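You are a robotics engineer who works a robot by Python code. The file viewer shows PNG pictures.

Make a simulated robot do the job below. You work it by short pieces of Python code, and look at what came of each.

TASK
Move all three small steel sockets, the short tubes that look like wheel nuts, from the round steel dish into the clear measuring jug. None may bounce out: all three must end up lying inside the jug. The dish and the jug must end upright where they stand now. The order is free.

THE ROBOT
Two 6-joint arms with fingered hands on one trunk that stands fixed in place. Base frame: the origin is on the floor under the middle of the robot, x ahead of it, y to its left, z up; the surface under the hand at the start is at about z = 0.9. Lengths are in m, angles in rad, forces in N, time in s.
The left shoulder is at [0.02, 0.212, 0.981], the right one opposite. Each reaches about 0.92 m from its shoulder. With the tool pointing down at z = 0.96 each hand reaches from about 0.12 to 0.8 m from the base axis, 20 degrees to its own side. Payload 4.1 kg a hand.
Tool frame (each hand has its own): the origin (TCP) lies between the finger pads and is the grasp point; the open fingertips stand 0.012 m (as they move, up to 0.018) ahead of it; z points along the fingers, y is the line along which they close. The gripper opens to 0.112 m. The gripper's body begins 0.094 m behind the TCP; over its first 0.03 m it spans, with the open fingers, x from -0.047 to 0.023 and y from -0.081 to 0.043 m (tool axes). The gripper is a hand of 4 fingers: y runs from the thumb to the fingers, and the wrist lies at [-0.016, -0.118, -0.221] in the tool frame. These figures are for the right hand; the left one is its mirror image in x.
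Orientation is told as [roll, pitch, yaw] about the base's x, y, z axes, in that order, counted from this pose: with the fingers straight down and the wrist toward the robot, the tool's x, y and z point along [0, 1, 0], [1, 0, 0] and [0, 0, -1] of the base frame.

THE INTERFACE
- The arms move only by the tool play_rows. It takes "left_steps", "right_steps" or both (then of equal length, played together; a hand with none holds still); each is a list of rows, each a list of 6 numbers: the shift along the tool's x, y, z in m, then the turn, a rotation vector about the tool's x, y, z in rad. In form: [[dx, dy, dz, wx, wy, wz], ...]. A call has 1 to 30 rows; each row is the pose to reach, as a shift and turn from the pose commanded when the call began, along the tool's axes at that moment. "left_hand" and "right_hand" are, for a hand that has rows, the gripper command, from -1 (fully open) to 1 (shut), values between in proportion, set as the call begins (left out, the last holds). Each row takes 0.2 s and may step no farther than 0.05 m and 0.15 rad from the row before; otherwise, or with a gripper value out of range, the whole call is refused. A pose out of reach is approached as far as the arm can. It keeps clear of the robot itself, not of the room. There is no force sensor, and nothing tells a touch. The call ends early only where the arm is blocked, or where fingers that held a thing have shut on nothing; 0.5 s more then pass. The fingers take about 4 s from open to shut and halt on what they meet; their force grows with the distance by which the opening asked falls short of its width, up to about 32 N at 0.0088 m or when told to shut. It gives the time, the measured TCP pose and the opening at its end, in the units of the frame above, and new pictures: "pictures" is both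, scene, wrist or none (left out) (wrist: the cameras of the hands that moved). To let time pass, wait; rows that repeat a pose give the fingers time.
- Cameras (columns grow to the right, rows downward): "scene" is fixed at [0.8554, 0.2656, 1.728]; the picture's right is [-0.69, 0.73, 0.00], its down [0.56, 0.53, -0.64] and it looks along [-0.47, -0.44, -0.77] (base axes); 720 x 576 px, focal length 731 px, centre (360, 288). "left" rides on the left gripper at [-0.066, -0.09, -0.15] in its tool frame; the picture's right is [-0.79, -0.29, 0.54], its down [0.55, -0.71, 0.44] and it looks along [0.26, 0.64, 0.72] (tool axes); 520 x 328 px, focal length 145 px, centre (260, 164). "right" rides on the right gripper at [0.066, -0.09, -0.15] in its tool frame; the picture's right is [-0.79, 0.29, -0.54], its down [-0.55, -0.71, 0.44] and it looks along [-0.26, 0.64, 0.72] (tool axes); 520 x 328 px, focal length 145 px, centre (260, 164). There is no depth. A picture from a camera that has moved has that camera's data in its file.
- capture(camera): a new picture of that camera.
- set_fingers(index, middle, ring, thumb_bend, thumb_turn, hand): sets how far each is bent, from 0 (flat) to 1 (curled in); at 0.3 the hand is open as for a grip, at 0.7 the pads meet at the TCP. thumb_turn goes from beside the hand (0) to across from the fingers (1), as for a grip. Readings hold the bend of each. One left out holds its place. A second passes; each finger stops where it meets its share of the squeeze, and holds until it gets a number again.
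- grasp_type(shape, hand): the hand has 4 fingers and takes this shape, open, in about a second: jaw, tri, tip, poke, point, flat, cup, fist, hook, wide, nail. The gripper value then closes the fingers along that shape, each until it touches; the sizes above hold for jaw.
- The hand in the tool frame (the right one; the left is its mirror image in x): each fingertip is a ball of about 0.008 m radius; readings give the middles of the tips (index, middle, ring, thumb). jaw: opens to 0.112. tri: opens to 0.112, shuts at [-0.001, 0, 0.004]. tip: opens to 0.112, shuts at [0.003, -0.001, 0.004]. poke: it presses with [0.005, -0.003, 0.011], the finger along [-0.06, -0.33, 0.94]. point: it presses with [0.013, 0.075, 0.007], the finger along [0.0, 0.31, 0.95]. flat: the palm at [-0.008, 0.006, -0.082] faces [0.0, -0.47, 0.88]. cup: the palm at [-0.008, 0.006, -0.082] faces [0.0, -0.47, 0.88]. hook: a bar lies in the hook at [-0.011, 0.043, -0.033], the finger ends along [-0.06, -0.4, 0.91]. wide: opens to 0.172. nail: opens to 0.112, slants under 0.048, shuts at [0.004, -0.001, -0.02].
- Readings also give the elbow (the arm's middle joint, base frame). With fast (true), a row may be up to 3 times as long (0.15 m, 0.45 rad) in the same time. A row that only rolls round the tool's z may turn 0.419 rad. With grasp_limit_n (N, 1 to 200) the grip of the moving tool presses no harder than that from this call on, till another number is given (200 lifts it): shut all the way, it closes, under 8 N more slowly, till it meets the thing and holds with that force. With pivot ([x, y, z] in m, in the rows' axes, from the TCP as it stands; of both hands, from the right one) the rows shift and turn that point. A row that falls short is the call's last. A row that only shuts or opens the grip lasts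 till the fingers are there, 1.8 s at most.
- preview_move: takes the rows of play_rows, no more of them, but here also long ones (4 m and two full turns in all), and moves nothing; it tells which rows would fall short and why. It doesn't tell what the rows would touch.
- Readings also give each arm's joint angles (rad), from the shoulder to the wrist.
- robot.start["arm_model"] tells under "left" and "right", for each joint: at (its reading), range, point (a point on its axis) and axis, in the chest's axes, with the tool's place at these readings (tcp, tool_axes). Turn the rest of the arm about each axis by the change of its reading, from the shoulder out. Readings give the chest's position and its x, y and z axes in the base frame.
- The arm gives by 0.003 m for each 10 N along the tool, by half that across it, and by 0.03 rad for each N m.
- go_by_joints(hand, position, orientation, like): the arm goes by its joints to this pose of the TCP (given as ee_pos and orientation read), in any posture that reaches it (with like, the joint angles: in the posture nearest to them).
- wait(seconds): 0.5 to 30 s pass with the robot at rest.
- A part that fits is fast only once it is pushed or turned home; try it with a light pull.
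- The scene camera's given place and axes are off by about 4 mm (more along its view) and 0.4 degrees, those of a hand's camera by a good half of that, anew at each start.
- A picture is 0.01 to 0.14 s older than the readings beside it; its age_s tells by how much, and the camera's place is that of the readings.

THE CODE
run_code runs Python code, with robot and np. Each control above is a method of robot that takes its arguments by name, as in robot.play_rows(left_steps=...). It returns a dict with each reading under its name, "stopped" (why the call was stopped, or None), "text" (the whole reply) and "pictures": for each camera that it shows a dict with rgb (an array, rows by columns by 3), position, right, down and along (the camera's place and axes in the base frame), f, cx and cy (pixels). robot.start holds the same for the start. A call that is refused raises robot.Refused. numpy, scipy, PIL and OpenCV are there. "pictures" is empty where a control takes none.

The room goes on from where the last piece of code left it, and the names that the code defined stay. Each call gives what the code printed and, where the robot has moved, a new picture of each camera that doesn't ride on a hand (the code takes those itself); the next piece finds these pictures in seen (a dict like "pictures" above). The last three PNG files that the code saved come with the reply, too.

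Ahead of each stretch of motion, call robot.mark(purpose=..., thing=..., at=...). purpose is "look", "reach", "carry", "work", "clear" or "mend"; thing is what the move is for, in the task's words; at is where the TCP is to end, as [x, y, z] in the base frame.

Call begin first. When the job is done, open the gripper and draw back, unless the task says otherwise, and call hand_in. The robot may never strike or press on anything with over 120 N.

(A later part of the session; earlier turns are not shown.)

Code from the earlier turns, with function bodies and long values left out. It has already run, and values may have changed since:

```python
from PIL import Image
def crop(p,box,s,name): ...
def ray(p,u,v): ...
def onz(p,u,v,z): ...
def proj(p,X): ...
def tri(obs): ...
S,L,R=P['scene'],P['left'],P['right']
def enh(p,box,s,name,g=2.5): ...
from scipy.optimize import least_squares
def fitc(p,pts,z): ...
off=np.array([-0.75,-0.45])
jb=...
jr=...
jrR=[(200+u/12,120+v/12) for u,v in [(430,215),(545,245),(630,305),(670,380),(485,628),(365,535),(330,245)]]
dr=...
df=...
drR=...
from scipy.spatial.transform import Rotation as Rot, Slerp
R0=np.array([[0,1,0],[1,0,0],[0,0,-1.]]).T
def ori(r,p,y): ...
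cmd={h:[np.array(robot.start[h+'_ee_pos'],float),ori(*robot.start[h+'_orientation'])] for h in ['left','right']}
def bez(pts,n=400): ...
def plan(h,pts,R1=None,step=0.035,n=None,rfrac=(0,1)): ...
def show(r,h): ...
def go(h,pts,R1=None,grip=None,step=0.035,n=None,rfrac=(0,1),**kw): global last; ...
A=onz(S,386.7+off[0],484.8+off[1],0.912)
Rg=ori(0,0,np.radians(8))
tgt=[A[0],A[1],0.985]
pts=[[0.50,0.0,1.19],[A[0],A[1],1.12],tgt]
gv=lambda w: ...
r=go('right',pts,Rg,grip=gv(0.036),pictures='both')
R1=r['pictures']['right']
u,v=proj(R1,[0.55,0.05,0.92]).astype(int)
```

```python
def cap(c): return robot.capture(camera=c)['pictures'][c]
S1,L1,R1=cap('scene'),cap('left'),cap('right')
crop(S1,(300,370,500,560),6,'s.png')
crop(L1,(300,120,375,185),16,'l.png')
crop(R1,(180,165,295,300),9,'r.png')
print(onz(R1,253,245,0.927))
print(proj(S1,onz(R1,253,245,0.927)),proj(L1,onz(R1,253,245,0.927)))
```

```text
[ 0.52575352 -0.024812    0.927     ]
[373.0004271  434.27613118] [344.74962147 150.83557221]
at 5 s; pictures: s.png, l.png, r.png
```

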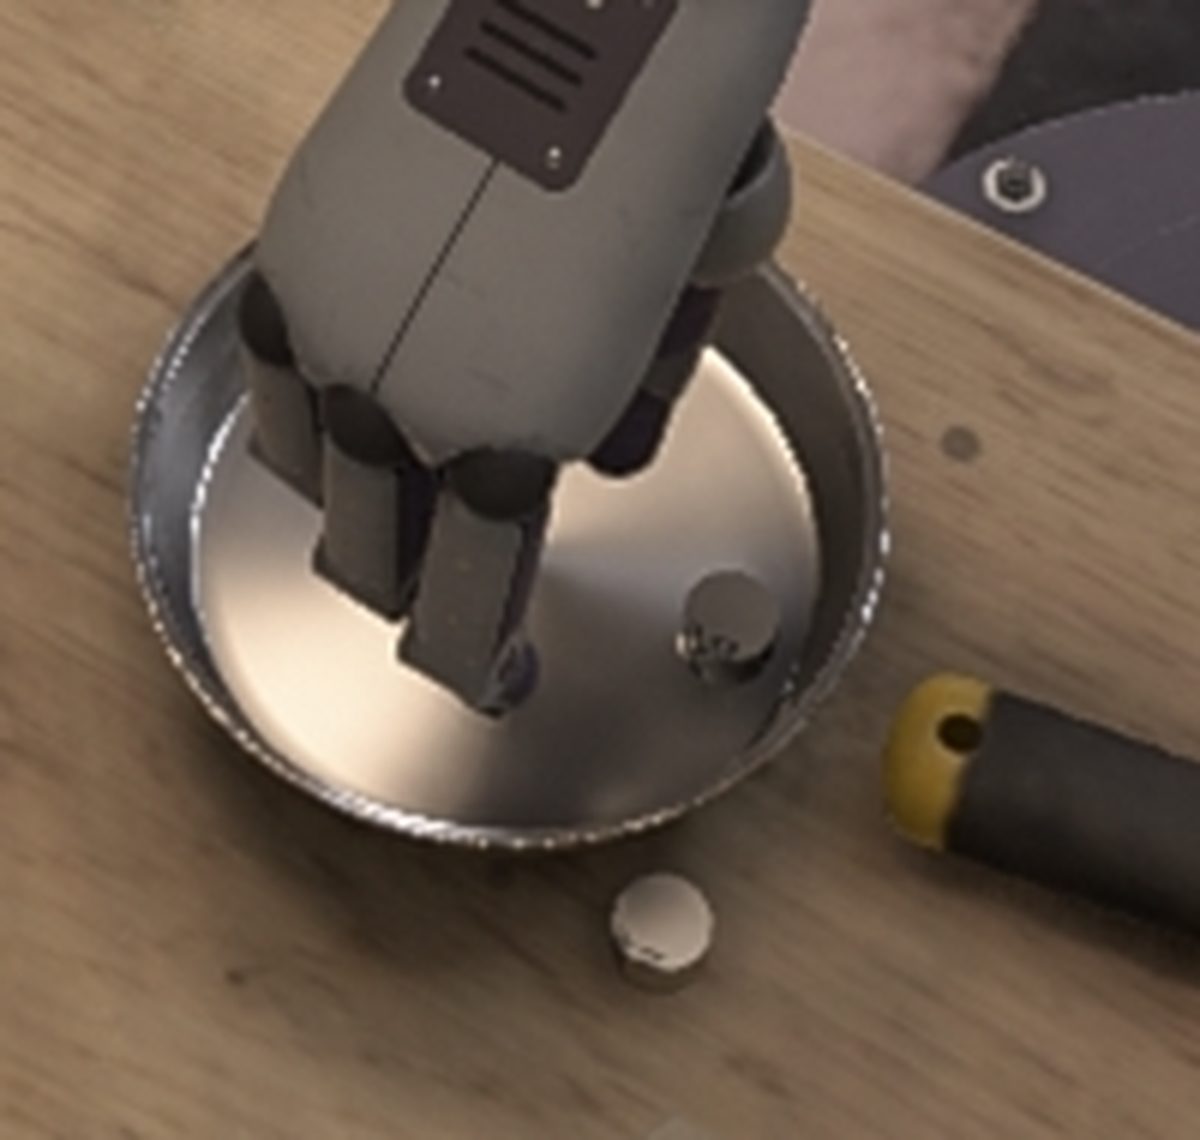

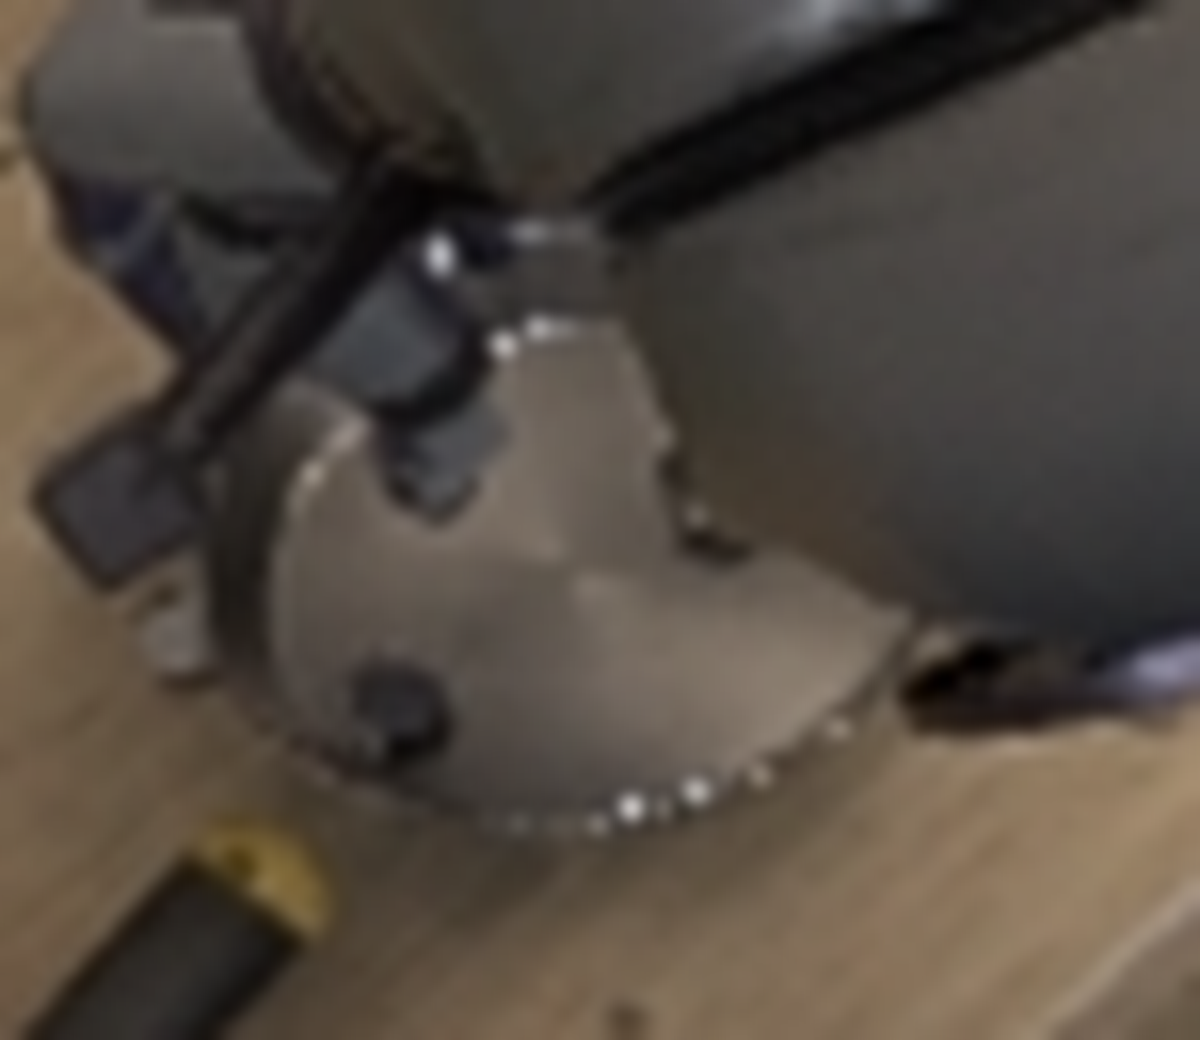

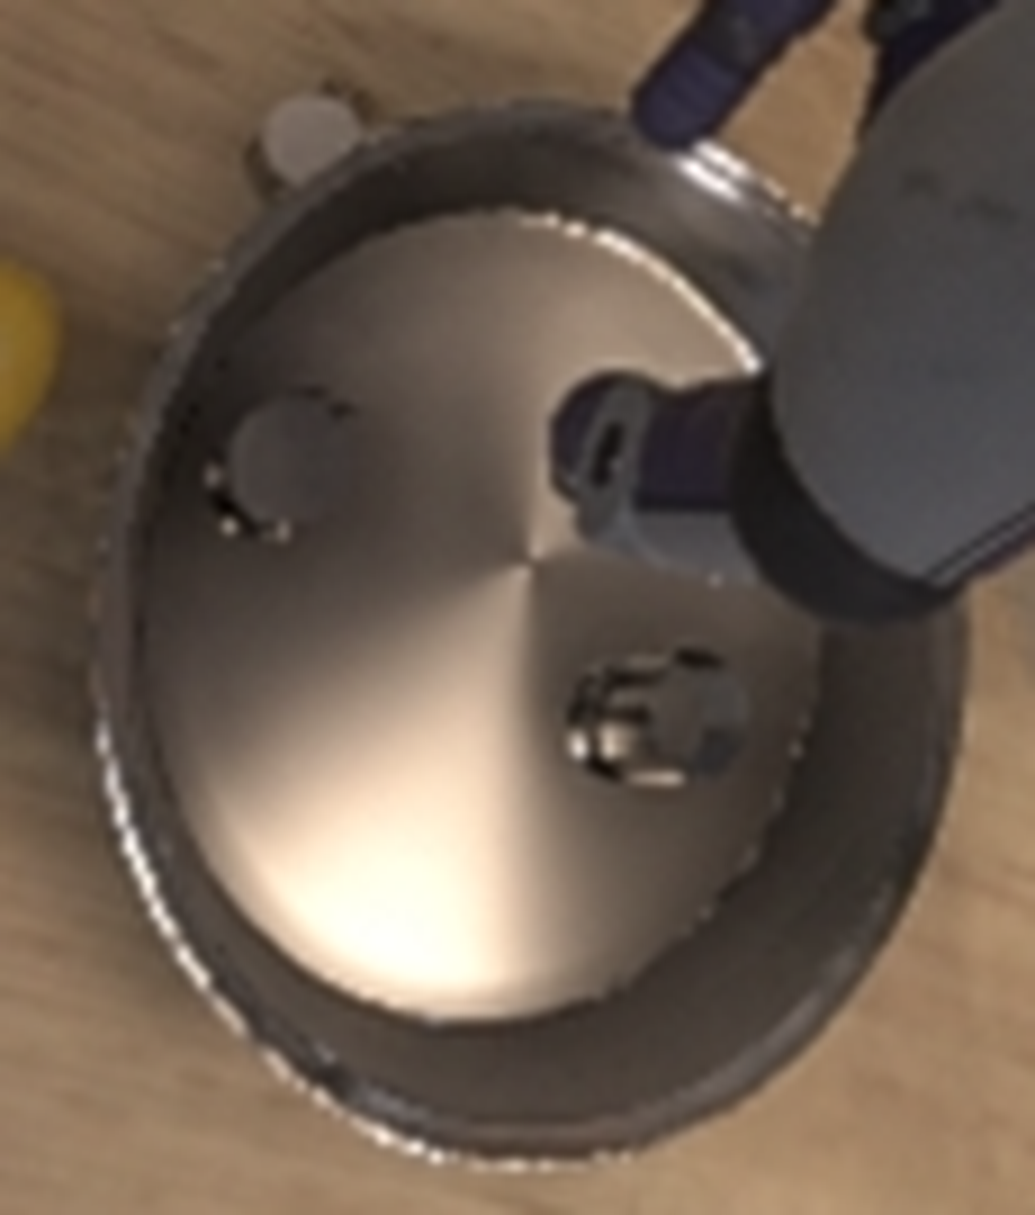

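```python
robot.wait(seconds=0.5)
def capn(c,n=6):
    ps=[cap(c) for _ in range(n)]; p=dict(ps[-1]); p['rgb']=np.mean([q['rgb'] for q in ps],0).round().astype(np.uint8); return p
S2,R2=capn('scene'),capn('right')
from PIL import ImageDraw
def circ(c,r,z,n=40):
    t=np.linspace(0,2*np.pi,n); return np.c_[c[0]+r*np.cos(t),c[1]+r*np.sin(t),np.full(n,z)]
def tile(p,X,half=16,s=16,curves=(),g=1.6):
    u,v=np.round(proj(p,X)).astype(int); box=(u-half,v-half,u+half,v+half)
    a=np.array(Image.fromarray(p['rgb']).crop(box)).astype(float); a=np.clip((a-a.mean())*g+120,0,255).astype(np.uint8)
    im=Image.fromarray(a).resize((2*half*s,)*2,Image.BICUBIC); d=ImageDraw.Draw(im)
    for c in curves:
        q=(proj(p,c)-box[:2])*s; d.line([tuple(x) for x in q],fill=(0,255,0),width=1)
    d.text((2,2),str([int(b) for b in box[:2]]),fill=(255,255,0))
    return im
def sheet(rows,name):
    w,h=rows[0][0].size; im=Image.new('RGB',(w*len(rows[0]),h*len(rows)))
    for i,rw in enumerate(rows):
        for j,t in enumerate(rw): im.paste(t,(j*w,i*h))
    im.save(name)
A=np.array([0.5258,-0.0248,0.912]);B=np.array([0.5229,0.0499,0.912]);C=np.array([0.5741,0.0787,0.90])
cy=lambda X:[circ(X,0.0105,X[2]+h) for h in (0,0.014,0.028)]
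up=np.array([0,0,0.014])
sheet([[tile(R2,X+up) for X in (A,B,C)],[tile(R2,X+up,curves=cy(X)) for X in (A,B,C)]],'r.png')
A0=np.array([0.5578,0.0261,0.912])
sheet([[tile(p,X+up) for p,X in ((S,A0),(S2,B),(S2,C))],[tile(p,X+up,curves=cy(X)) for p,X in ((S,A0),(S2,B),(S2,C))]],'s.png')
```

```text
at 5 s; pictures: scene, r.png, s.png
```

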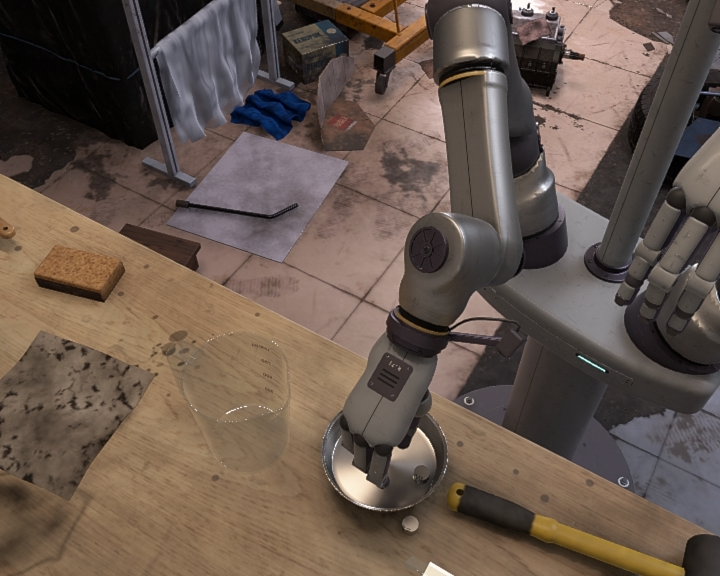

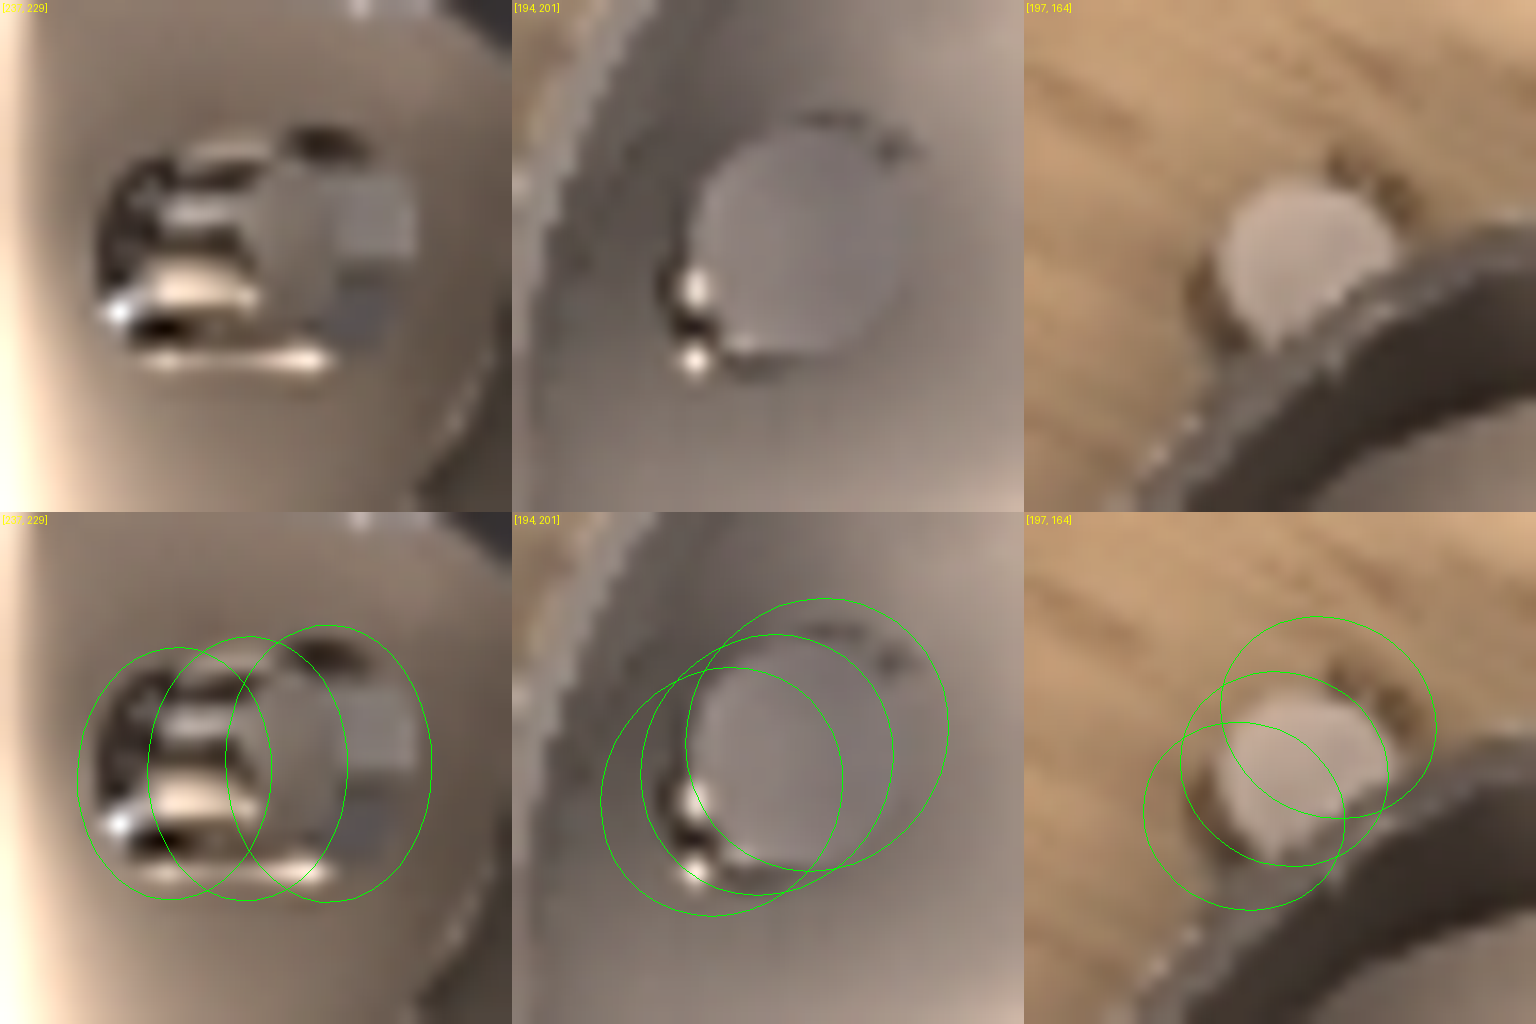

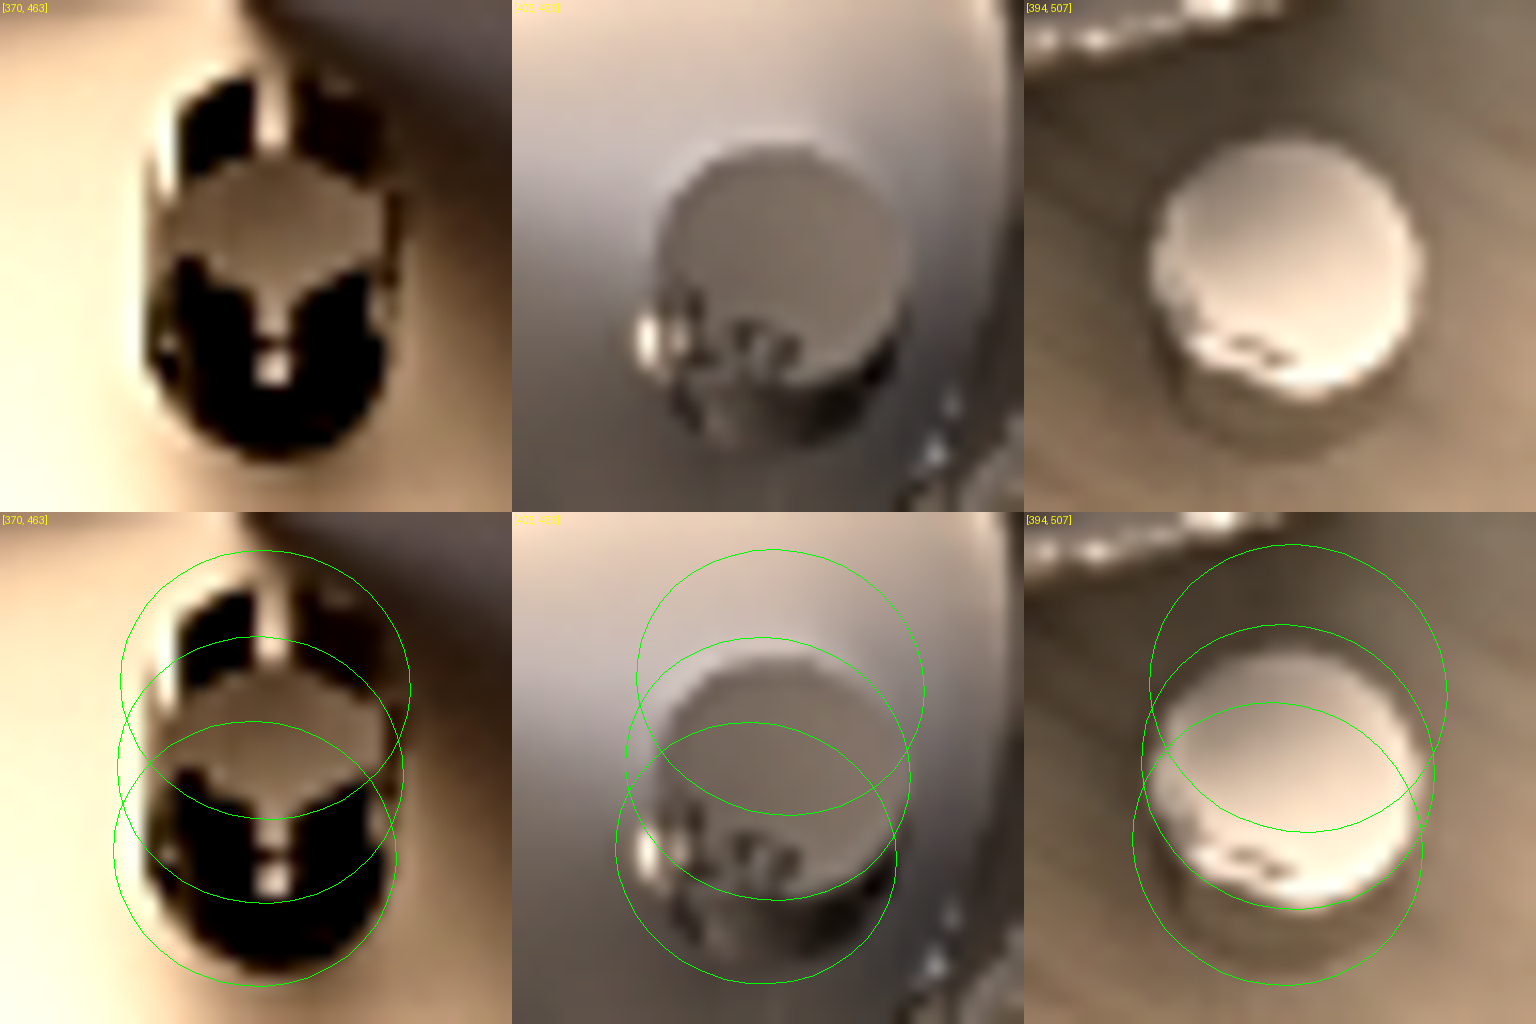

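```python
print('decal C',tri([(S2,408.75+off[0],528.9+off[1]),(R2,218.9,175.6)]))
print('disc C',tri([(S2,394+(1288-1024)/16+off[0],507+265/16+off[1]),(R2,197+(1305-1024)/16,164+265/16)]))
print('disc B',tri([(S2,405+(783-512)/16+off[0],456+265/16+off[1]),(R2,194+(800-512)/16,201+240/16)]))
print('dish c',tri([(S,300+505/6+off[0],370+548/6+off[1]),(R2,180+528/9,165+565/9),(R,125+640/14,125+600/14),(L,300+572/16,120+565/16)]))
print('A',onz(R2,237+255/16,229+250/16,0.9265))
print('spout',onz(S,150+965/7+off[0],310+660/7+off[1],1.046))
pt=np.array(last['right_ee_pos']);Rt=ori(*last['right_orientation'])
def ontoolx(p,u,v,x):
    o,d=ray(p,u,v);o=Rt.T@(o-pt);d=Rt.T@d;return (o+d*(x-o[0])/d[0]).round(4)
for nm,u,v,x in [('idx knuckle',500,485,0.012),('idx pip',448,688,0.011),('mid knuckle',368,425,-0.011),('mid pip',355,595,-0.011),('ring knuckle',265,325,-0.034),('ring pip',285,480,-0.032)]:
    print(nm,ontoolx(S1,300+u/6+off[0],370+v/6+off[1],x))
for nm,u,v,x in [('idx tip',768,528,0.0085),('idx back1',785,478,0.009),('idx back2',815,435,0.01),('idx back3',885,390,0.012),('thumb tip',742,640,0),('thumb b1',738,672,0),('thumb b2',790,688,0),('thumb b3',835,702,0),('thumb b4',975,605,0)]:
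    print(nm,ontoolx(R1,u/3,v/3,x))
print(proj(R1,pt+np.array(last['right_fingertips'])@Rt.T)*3)
```

```text
decal C (array([0.58300841, 0.07922801, 0.91855513]), [array([-2.1, -1.3]), array([-1.6, -0.6])])
disc C (array([0.57470619, 0.07735181, 0.91313118]), [array([-0.5, -0.3]), array([-0.4, -0.1])])
disc B (array([0.52392623, 0.04970603, 0.92842183]), [array([-0.7, -0.6]), array([-0.7, -0.3])])
dish c (array([0.53767251, 0.00251003, 0.91236835]), [array([-0.8, -0.5]), array([-0.5, -0.1]), array([-0.2,  0.1]), array([-0.1, -0.1])])
A [ 0.526124   -0.02486992  0.9265    ]
spout [ 0.61134735 -0.07359402  1.046     ]
idx knuckle [ 0.012   0.0312 -0.0718]
idx pip [ 0.011   0.0434 -0.0139]
mid knuckle [-0.011   0.0372 -0.0768]
mid pip [-0.011  0.041 -0.02 ]
ring knuckle [-0.034   0.0351 -0.0837]
ring pip [-0.032   0.0333 -0.0278]
idx tip [0.0085 0.0295 0.0064]
idx back1 [0.009  0.0647 0.0093]
idx back2 [ 0.01    0.082  -0.0114]
idx back3 [ 0.012   0.0599 -0.0678]
thumb tip [ 0.     -0.0215  0.0094]
thumb b1 [ 0.     -0.0356  0.0023]
thumb b2 [ 0.     -0.0457 -0.0371]
thumb b3 [ 0.     -0.0516 -0.0594]
thumb b4 [ 0.     -0.0361 -0.0983]
[[767.03944164 534.02584286]
 [835.47564052 615.25346624]
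 [887.40007736 647.33773478]
 [746.14236531 651.47751075]]
at 5 s; pictures: none, as the robot has not moved
```

```python
A=np.array([0.5259,-0.0246,0.912])
Rg=ori(0,0,np.radians(-3))
mid=np.array([0.0037,-0.001,0.004])
tgt=A+[0,0,0.017]-Rg@mid
robot.mark(purpose='reach',thing='first steel socket in the dish',at=tgt.tolist())
r=go('right',[[tgt[0],tgt[1],0.985],[tgt[0],tgt[1],0.985],[tgt[0],tgt[1],0.96],tgt],Rg,step=0.018)
def look(h,X,name='r.png',half=45,s=11,curves=()):
    p=cap(h); tile(p,X,half,s,curves,g=1.3).save(name); return p
R3=look('right',A+up,curves=[circ(A,0.0095,0.912),circ(A,0.0095,0.939)])
S3=look('scene',[0.5375,0.003,0.93],'s.png',100,5)
```

```text
stopped None t 7.2
  ee_pos [0.5256, -0.0291, 0.9318]
  orientation [0.0, 0.0, -0.057]
  width 0.035
  bend [0.57, 0.91, 0.94, 0.57, 1.0]
  fingertips [[0.0085, 0.0251, 0.0046], [-0.0107, -0.0162, -0.0351], [-0.0269, -0.0215, -0.0441], [-0.0007, -0.0271, 0.0032]]
  joint angles [-0.532, 0.539, 0.0, 2.091, -1.492, 0.606, 1.801]
at 7 s; pictures: scene, r.png, s.png
```

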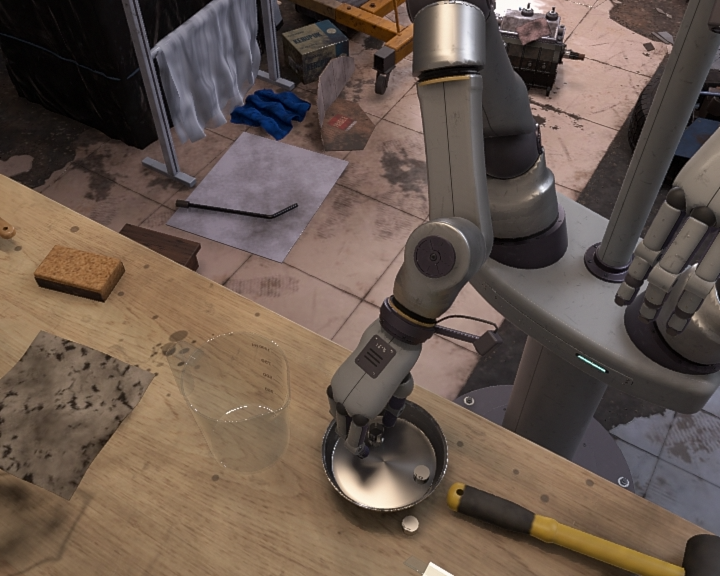

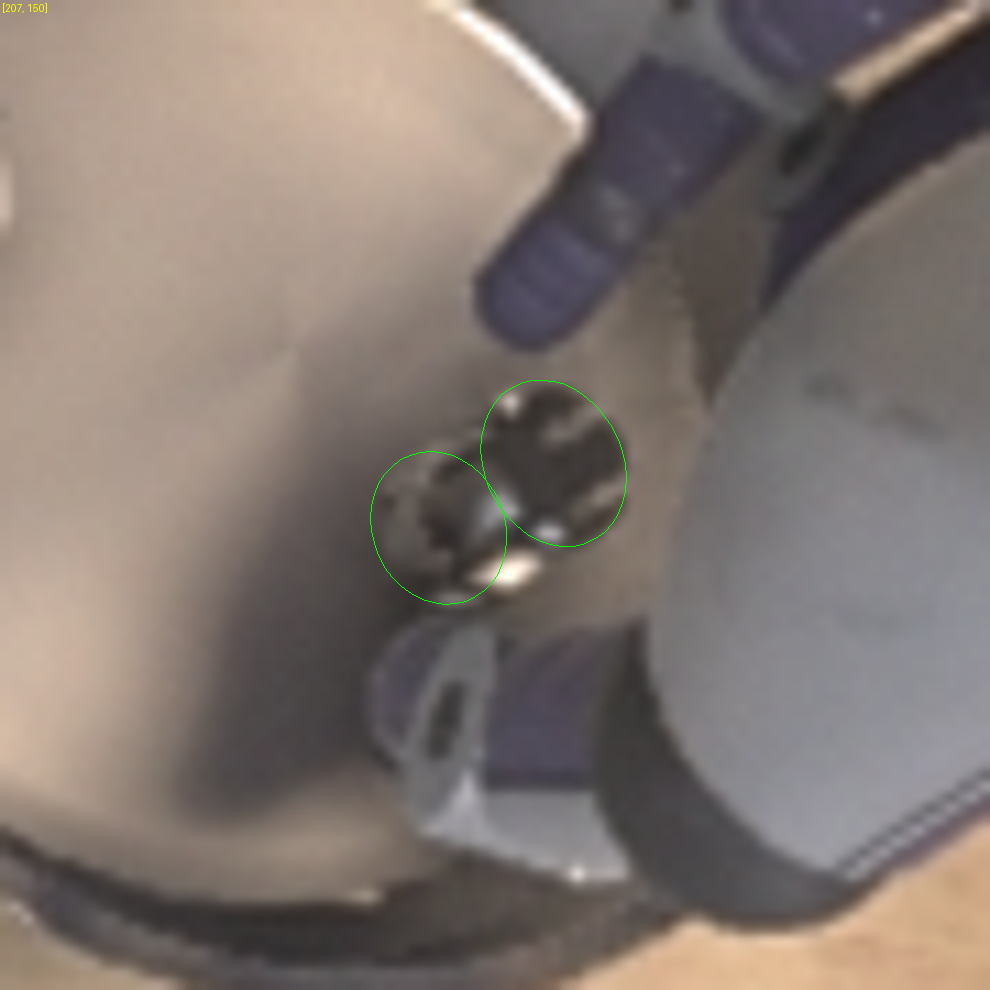

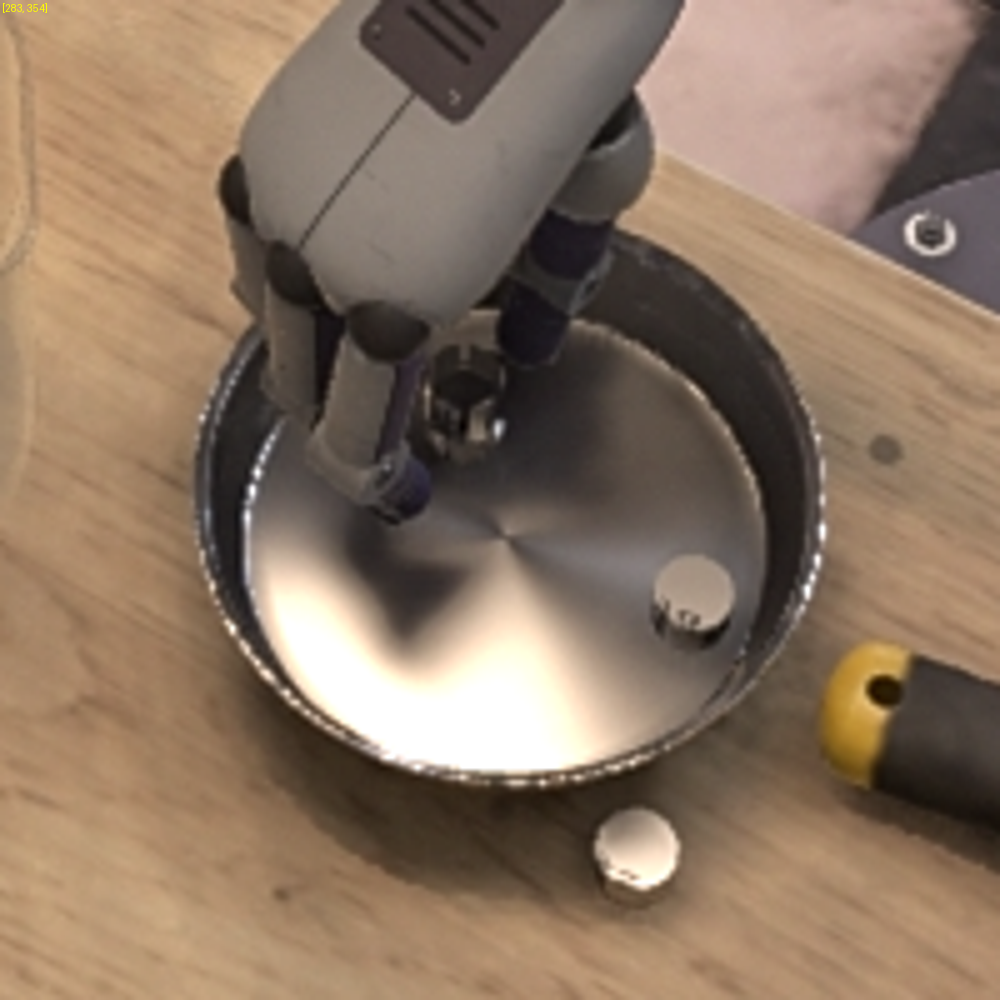

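```python
r=robot.play_rows(right_steps=[[0]*6],right_hand=1,grasp_limit_n=8); last=r; show(r,'right')
R3=look('right',A+up,curves=[circ(A,0.0095,0.912),circ(A,0.0095,0.939)])
```

```text
stopped None t 8.7
  ee_pos [0.5256, -0.0287, 0.9322]
  orientation [0.0, -0.001, -0.053]
  width 0.0156
  bend [0.66, 0.95, 0.98, 0.63, 1.0]
  fingertips [[0.0069, 0.0126, 0.0054], [-0.0114, -0.0194, -0.0434], [-0.0273, -0.0237, -0.0533], [0.0002, -0.0199, 0.0026]]
  joint angles [-0.532, 0.539, 0.0, 2.091, -1.492, 0.606, 1.799]
at 9 s; pictures: scene, r.png
```

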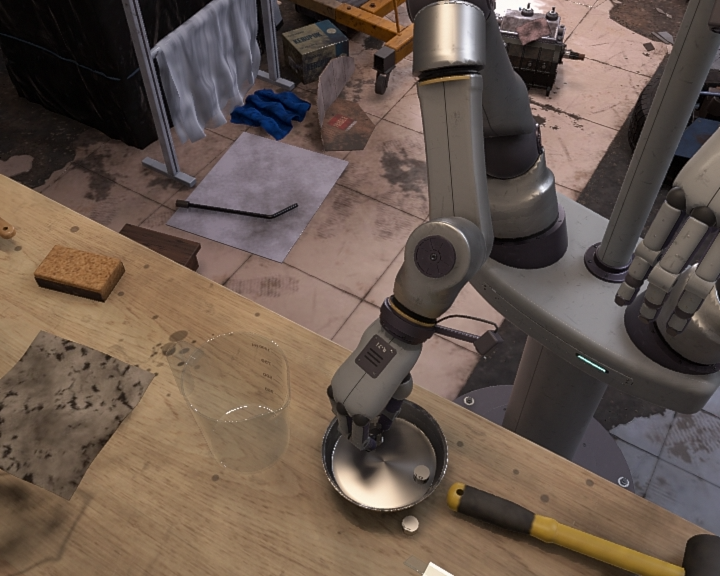

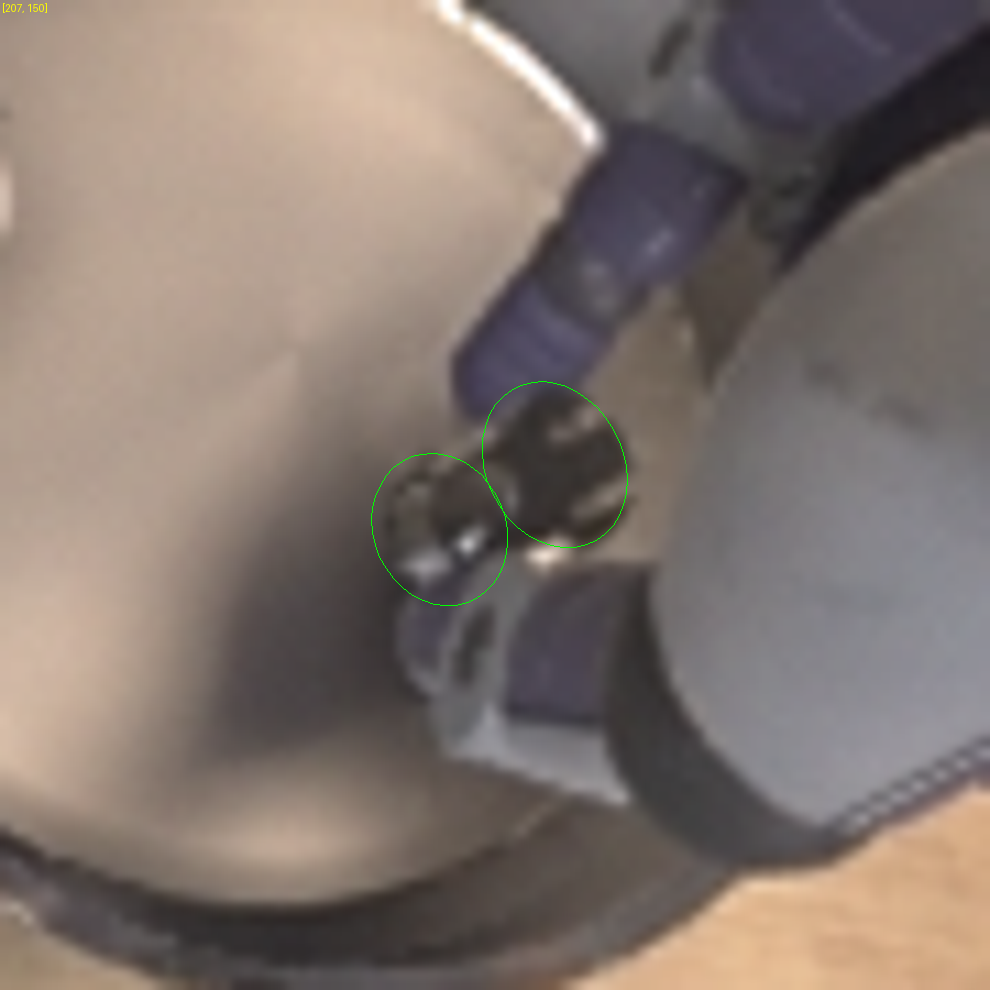

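```python
HM=np.array([[0.007,0.018,0.005,.008],[0.010,0.035,-0.02,.011],[0.012,0.028,-0.07,.013],[-0.011,0.03,-0.025,.012],[-0.032,0.025,-0.032,.012],[-0.034,0.028,-0.055,.013],[-0.036,0.028,-0.08,.016],[-0.029,-0.01,-0.033,.01],[0,-0.024,0.003,.009],[0,-0.035,-0.025,.012],[0.005,-0.04,-0.065,.018],[-0.03,-0.05,-0.12,.025],[0.004,-0.002,0.015,.012],[0.066,-0.09,-0.15,0.025]])
J=np.array([0.6255,-0.1428])
JP=np.vstack([circ(J,0.048+0.011*(z-0.9)/0.146,z,90) for z in np.linspace(0.9,1.046,30)]+[[[0.6113,-0.0736,1.046],[0.60,-0.083,1.046],[0.625,-0.079,1.046]]])
def clear(h,rows,obst=JP):
    p0,Ra=cmd[h];out=[];H=HM.copy()
    if h=='left':H[:,0]*=-1
    for r in rows:
        p=p0+Ra@r[:3];Rr=Ra@Rot.from_rotvec(r[3:]).as_matrix();W=p+H[:,:3]@Rr.T
        out.append((np.linalg.norm(W[:,None]-obst[None],axis=2).min(1)-H[:,3]).min())
    return np.round(out,3)
Rj=ori(0,0,np.radians(-3))
jt=np.array([J[0],J[1],0])-Rj@np.array([-0.004,0.002,0])
p=cmd['right'][0]
pts=[[p[0],p[1],1.03],[p[0],p[1],1.10],[p[0],p[1],1.14],[jt[0],jt[1],1.14],[jt[0],jt[1],1.08]]
rows=plan('right',pts,Rj,0.03)[0]; c=clear('right',rows); print(c)
assert c.min()>0.01
robot.mark(purpose='carry',thing='first steel socket, into the measuring jug',at=[float(jt[0]),float(jt[1]),1.005])
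r=go('right',pts,Rj,step=0.03)
R4=look('right',[J[0],J[1],1.046],half=80,s=6,curves=[circ(J,0.059,1.046),circ(J,0.048,0.902)])
```

```text
[0.033 0.032 0.031 0.034 0.037 0.042 0.054 0.067 0.064 0.054 0.048 0.045
 0.046 0.044 0.038 0.036]
stopped None t 12.3
  ee_pos [0.6227, -0.1389, 1.08]
  orientation [-0.001, 0.0, -0.052]
  width 0.0166
  bend [0.66, 1.0, 1.0, 0.62, 1.0]
  fingertips [[0.0069, 0.0126, 0.0054], [-0.0104, -0.0211, -0.0547], [-0.028, -0.0242, -0.0634], [0.0002, -0.0199, 0.0026]]
  joint angles [-0.424, 0.532, 0.0, 1.395, -0.764, 0.859, 0.768]
at 12 s; pictures: scene, r.png
```

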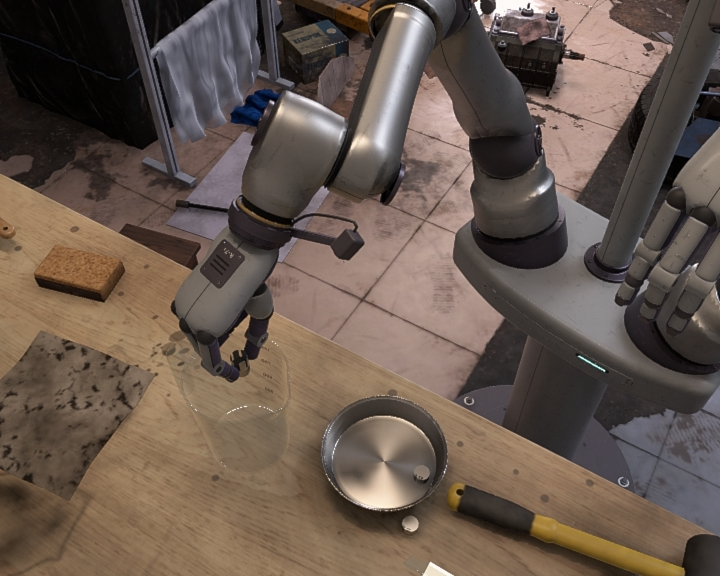

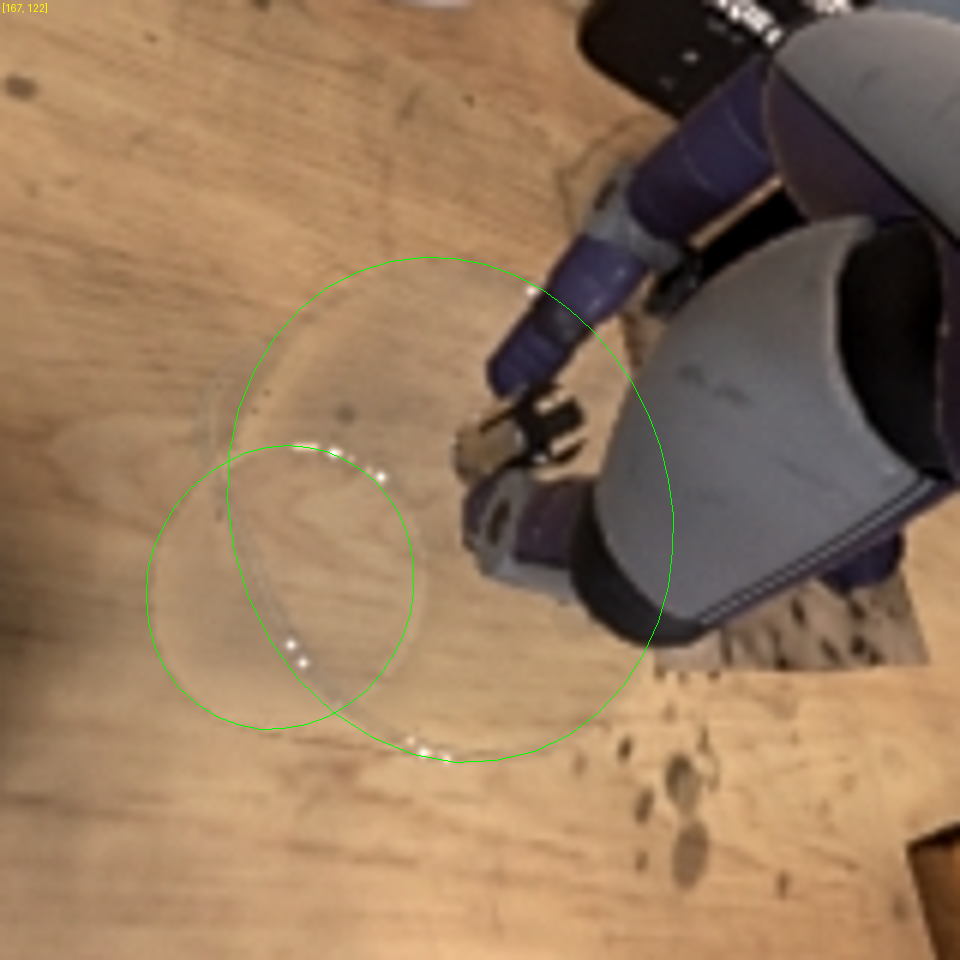

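```python
ZJ=1.005
pts=[[jt[0],jt[1],ZJ]]
print(clear('right',plan('right',pts,Rj,0.02)[0]))
r=go('right',pts,Rj,step=0.02)
S4=look('scene',[J[0],J[1],1.0],'s0.png',100,5)
robot.mark(purpose='clear',thing='first steel socket',at=[float(jt[0]),float(jt[1]),ZJ])
r=robot.play_rows(right_steps=[[0]*6],right_hand=gv(0.032)); last=r; show(r,'right')
S4=look('scene',[J[0],J[1],1.0],'s.png',100,5)
R4=look('right',[J[0],J[1],0.95],half=80,s=6,curves=[circ(J,0.059,1.046),circ(J,0.048,0.902)])
```

```text
[0.032 0.026 0.017 0.01  0.009 0.009]
stopped None t 13.8
  ee_pos [0.6245, -0.1411, 1.006]
  orientation [0.0, 0.0, -0.055]
  width 0.0173
  bend [0.66, 1.0, 1.0, 0.62, 1.0]
  fingertips [[0.0069, 0.0126, 0.0054], [-0.0104, -0.0211, -0.0547], [-0.028, -0.0242, -0.0634], [0.0002, -0.0199, 0.0026]]
  joint angles [-0.356, 0.546, 0.0, 1.635, -0.963, 0.646, 0.995]
stopped None t 15.2
  ee_pos [0.6245, -0.1409, 1.0063]
  orientation [0.0, -0.002, -0.055]
  width 0.03
  bend [0.59, 0.91, 0.94, 0.6, 1.0]
  fingertips [[0.008, 0.0232, 0.0051], [-0.0106, -0.0163, -0.0362], [-0.0259, -0.0223, -0.0458], [-0.0003, -0.0253, 0.0035]]
  joint angles [-0.356, 0.546, 0.0, 1.634, -0.963, 0.646, 0.995]
at 15 s; pictures: scene, s0.png, s.png, r.png
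```

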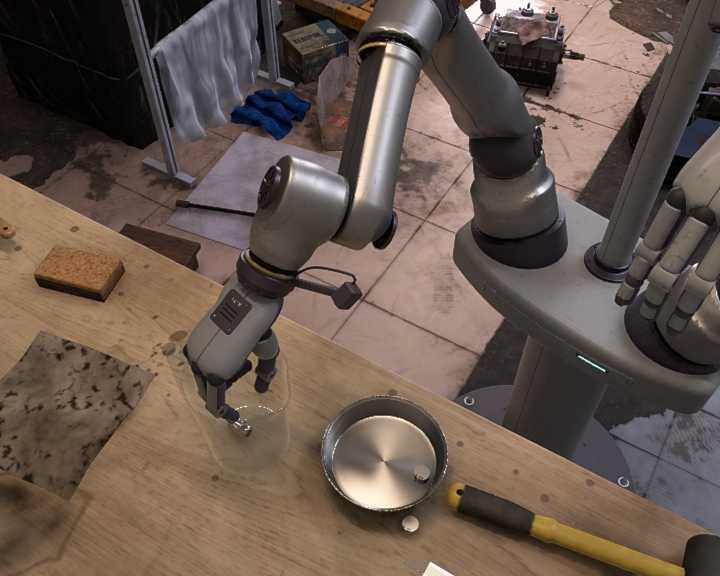

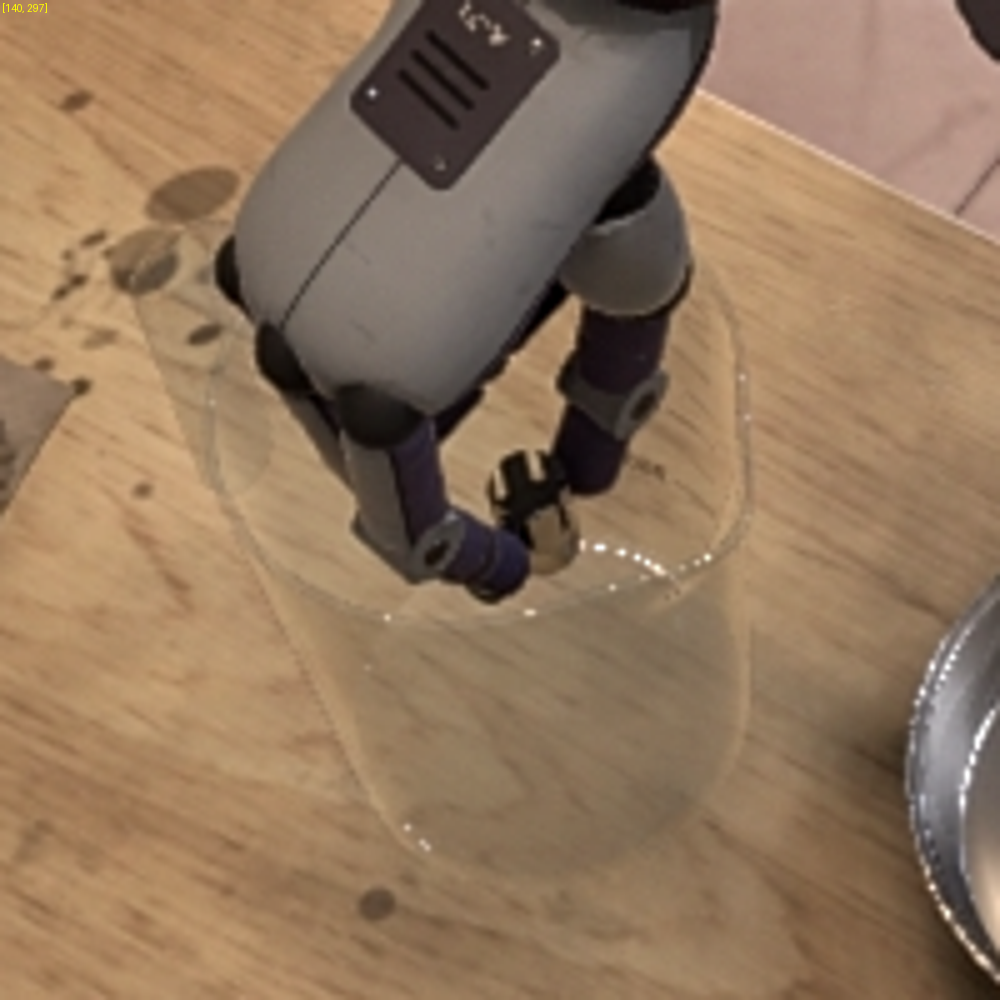

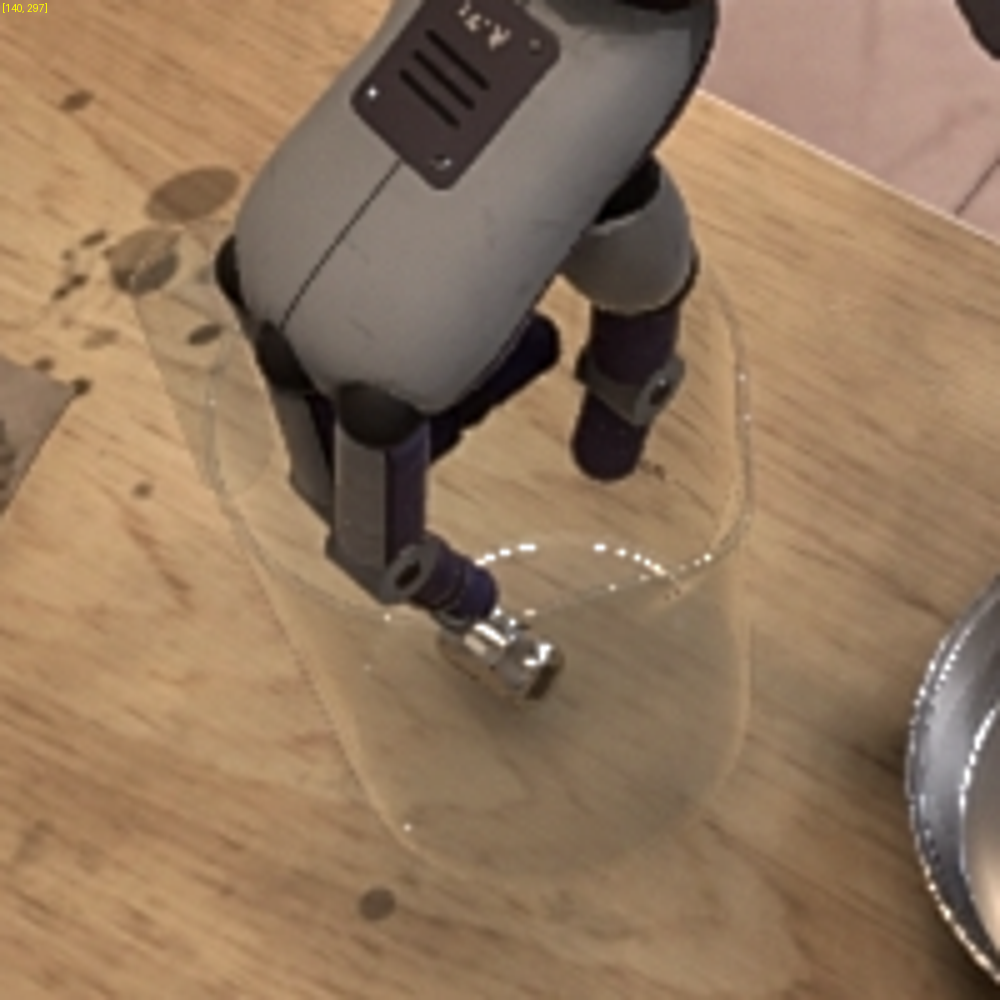

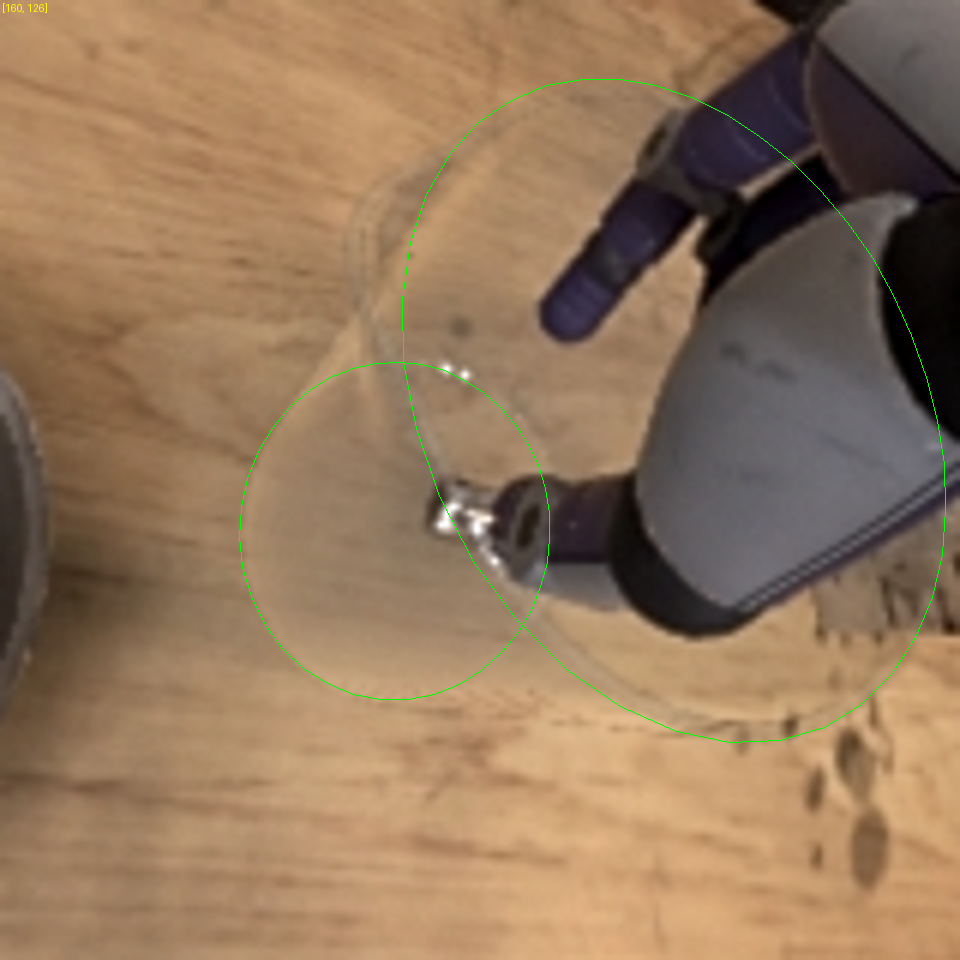

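```python
D=np.array([0.5376,0.0027])
DP=np.vstack([circ(D,0.063+0.010*(z-0.913)/0.027,z,240) for z in np.linspace(0.913,0.94,12)]+[circ(D,0.0755,0.939,240)])
HO=np.array([[0.008,0.0235,0.005,.008],[0.009,0.03,-0.008,.009],[0.010,0.036,-0.02,.011],[0.011,0.033,-0.045,.011],[0.012,0.028,-0.07,.013],[-0.011,0.03,-0.025,.012],[-0.011,0.005,-0.025,.010],[-0.011,-0.016,-0.036,.008],[-0.032,0.025,-0.032,.012],[-0.034,0.028,-0.055,.013],[-0.036,0.028,-0.08,.016],[-0.029,-0.005,-0.033,.01],[0,-0.0255,0.003,.009],[0,-0.031,-0.011,.010],[0,-0.036,-0.025,.012],[0.005,-0.04,-0.065,.018],[-0.03,-0.05,-0.12,.025],[0.066,-0.09,-0.15,0.025],[-0.016,-0.118,-0.221,0.05],[-0.016,-0.07,-0.16,0.04]])
def grasp_pose(h,X,pyaw,lean):
    sg=1 if h=='right' else -1
    ax=np.array([np.cos(np.radians(pyaw)),np.sin(np.radians(pyaw)),0])
    Rr=Rot.from_rotvec(ax*np.radians(lean)).as_matrix()@ori(0,0,np.radians(pyaw-sg*11))
    return np.array(X)-Rr@np.array([sg*0.0037,-0.0015,0.004]),Rr
def cl(h,p,Rr,obst):
    H=HO.copy()
    if h=='left':H[:,0]*=-1
    W=p+H[:,:3]@Rr.T; d=np.linalg.norm(W[:,None]-obst[None],axis=2).min(1)-H[:,3]; return round(float(d.min()),4),int(d.argmin())
B=np.array([0.5235,0.0497,0.9122])
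for py in (10,16,22):
    print(py,[(l,cl('right',*grasp_pose('right',B+[0,0,0.0125],py,l),DP)) for l in (0,10,15,20)])
# grinder
print('rest corner near',tri([(R1,660/3,322/3),(S,430,562)]))
print('rest corner near',tri([(R1,660/3,322/3),(R,437/3,311/3)]))
print('rest corner far',tri([(R1,531/3,237/3),(R,358/3,273/3)]))
print('rest corner back',tri([(R1,683/3,288/3),(R,459/3,293/3)]))
crop(R,(100,15,190,115),10,'r.png'); crop(L,(215,105,300,200),10,'l.png')
Image.fromarray(R4['rgb']).resize((1560,984),Image.BICUBIC).save('r2.png')
```

```text
10 [(0, (0.0001, 12)), (10, (0.0003, 12)), (15, (0.0004, 12)), (20, (0.0005, 12))]
16 [(0, (0.0022, 12)), (10, (0.0024, 12)), (15, (0.0025, 12)), (20, (0.0026, 12))]
22 [(0, (0.0015, 2)), (10, (0.0014, 0)), (15, (0.0013, 0)), (20, (0.0012, 0))]
rest corner near (array([0.62046957, 0.13680435, 0.99792836]), [array([-1. , -0.5]), array([-1.4, -0.6])])
rest corner near (array([0.61360877, 0.13326355, 1.00511755]), [array([-0.1, -0.6]), array([0.1, 0.3])])
rest corner far (array([0.60615359, 0.19211643, 0.99915787]), [array([-0.7, -1. ]), array([0.5, 0.5])])
rest corner back (array([0.65010159, 0.14274417, 0.99888752]), [array([0. , 0.2]), array([-0.1, -0.1])])
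at 15 s; pictures: r.png, l.png, r2.png
```

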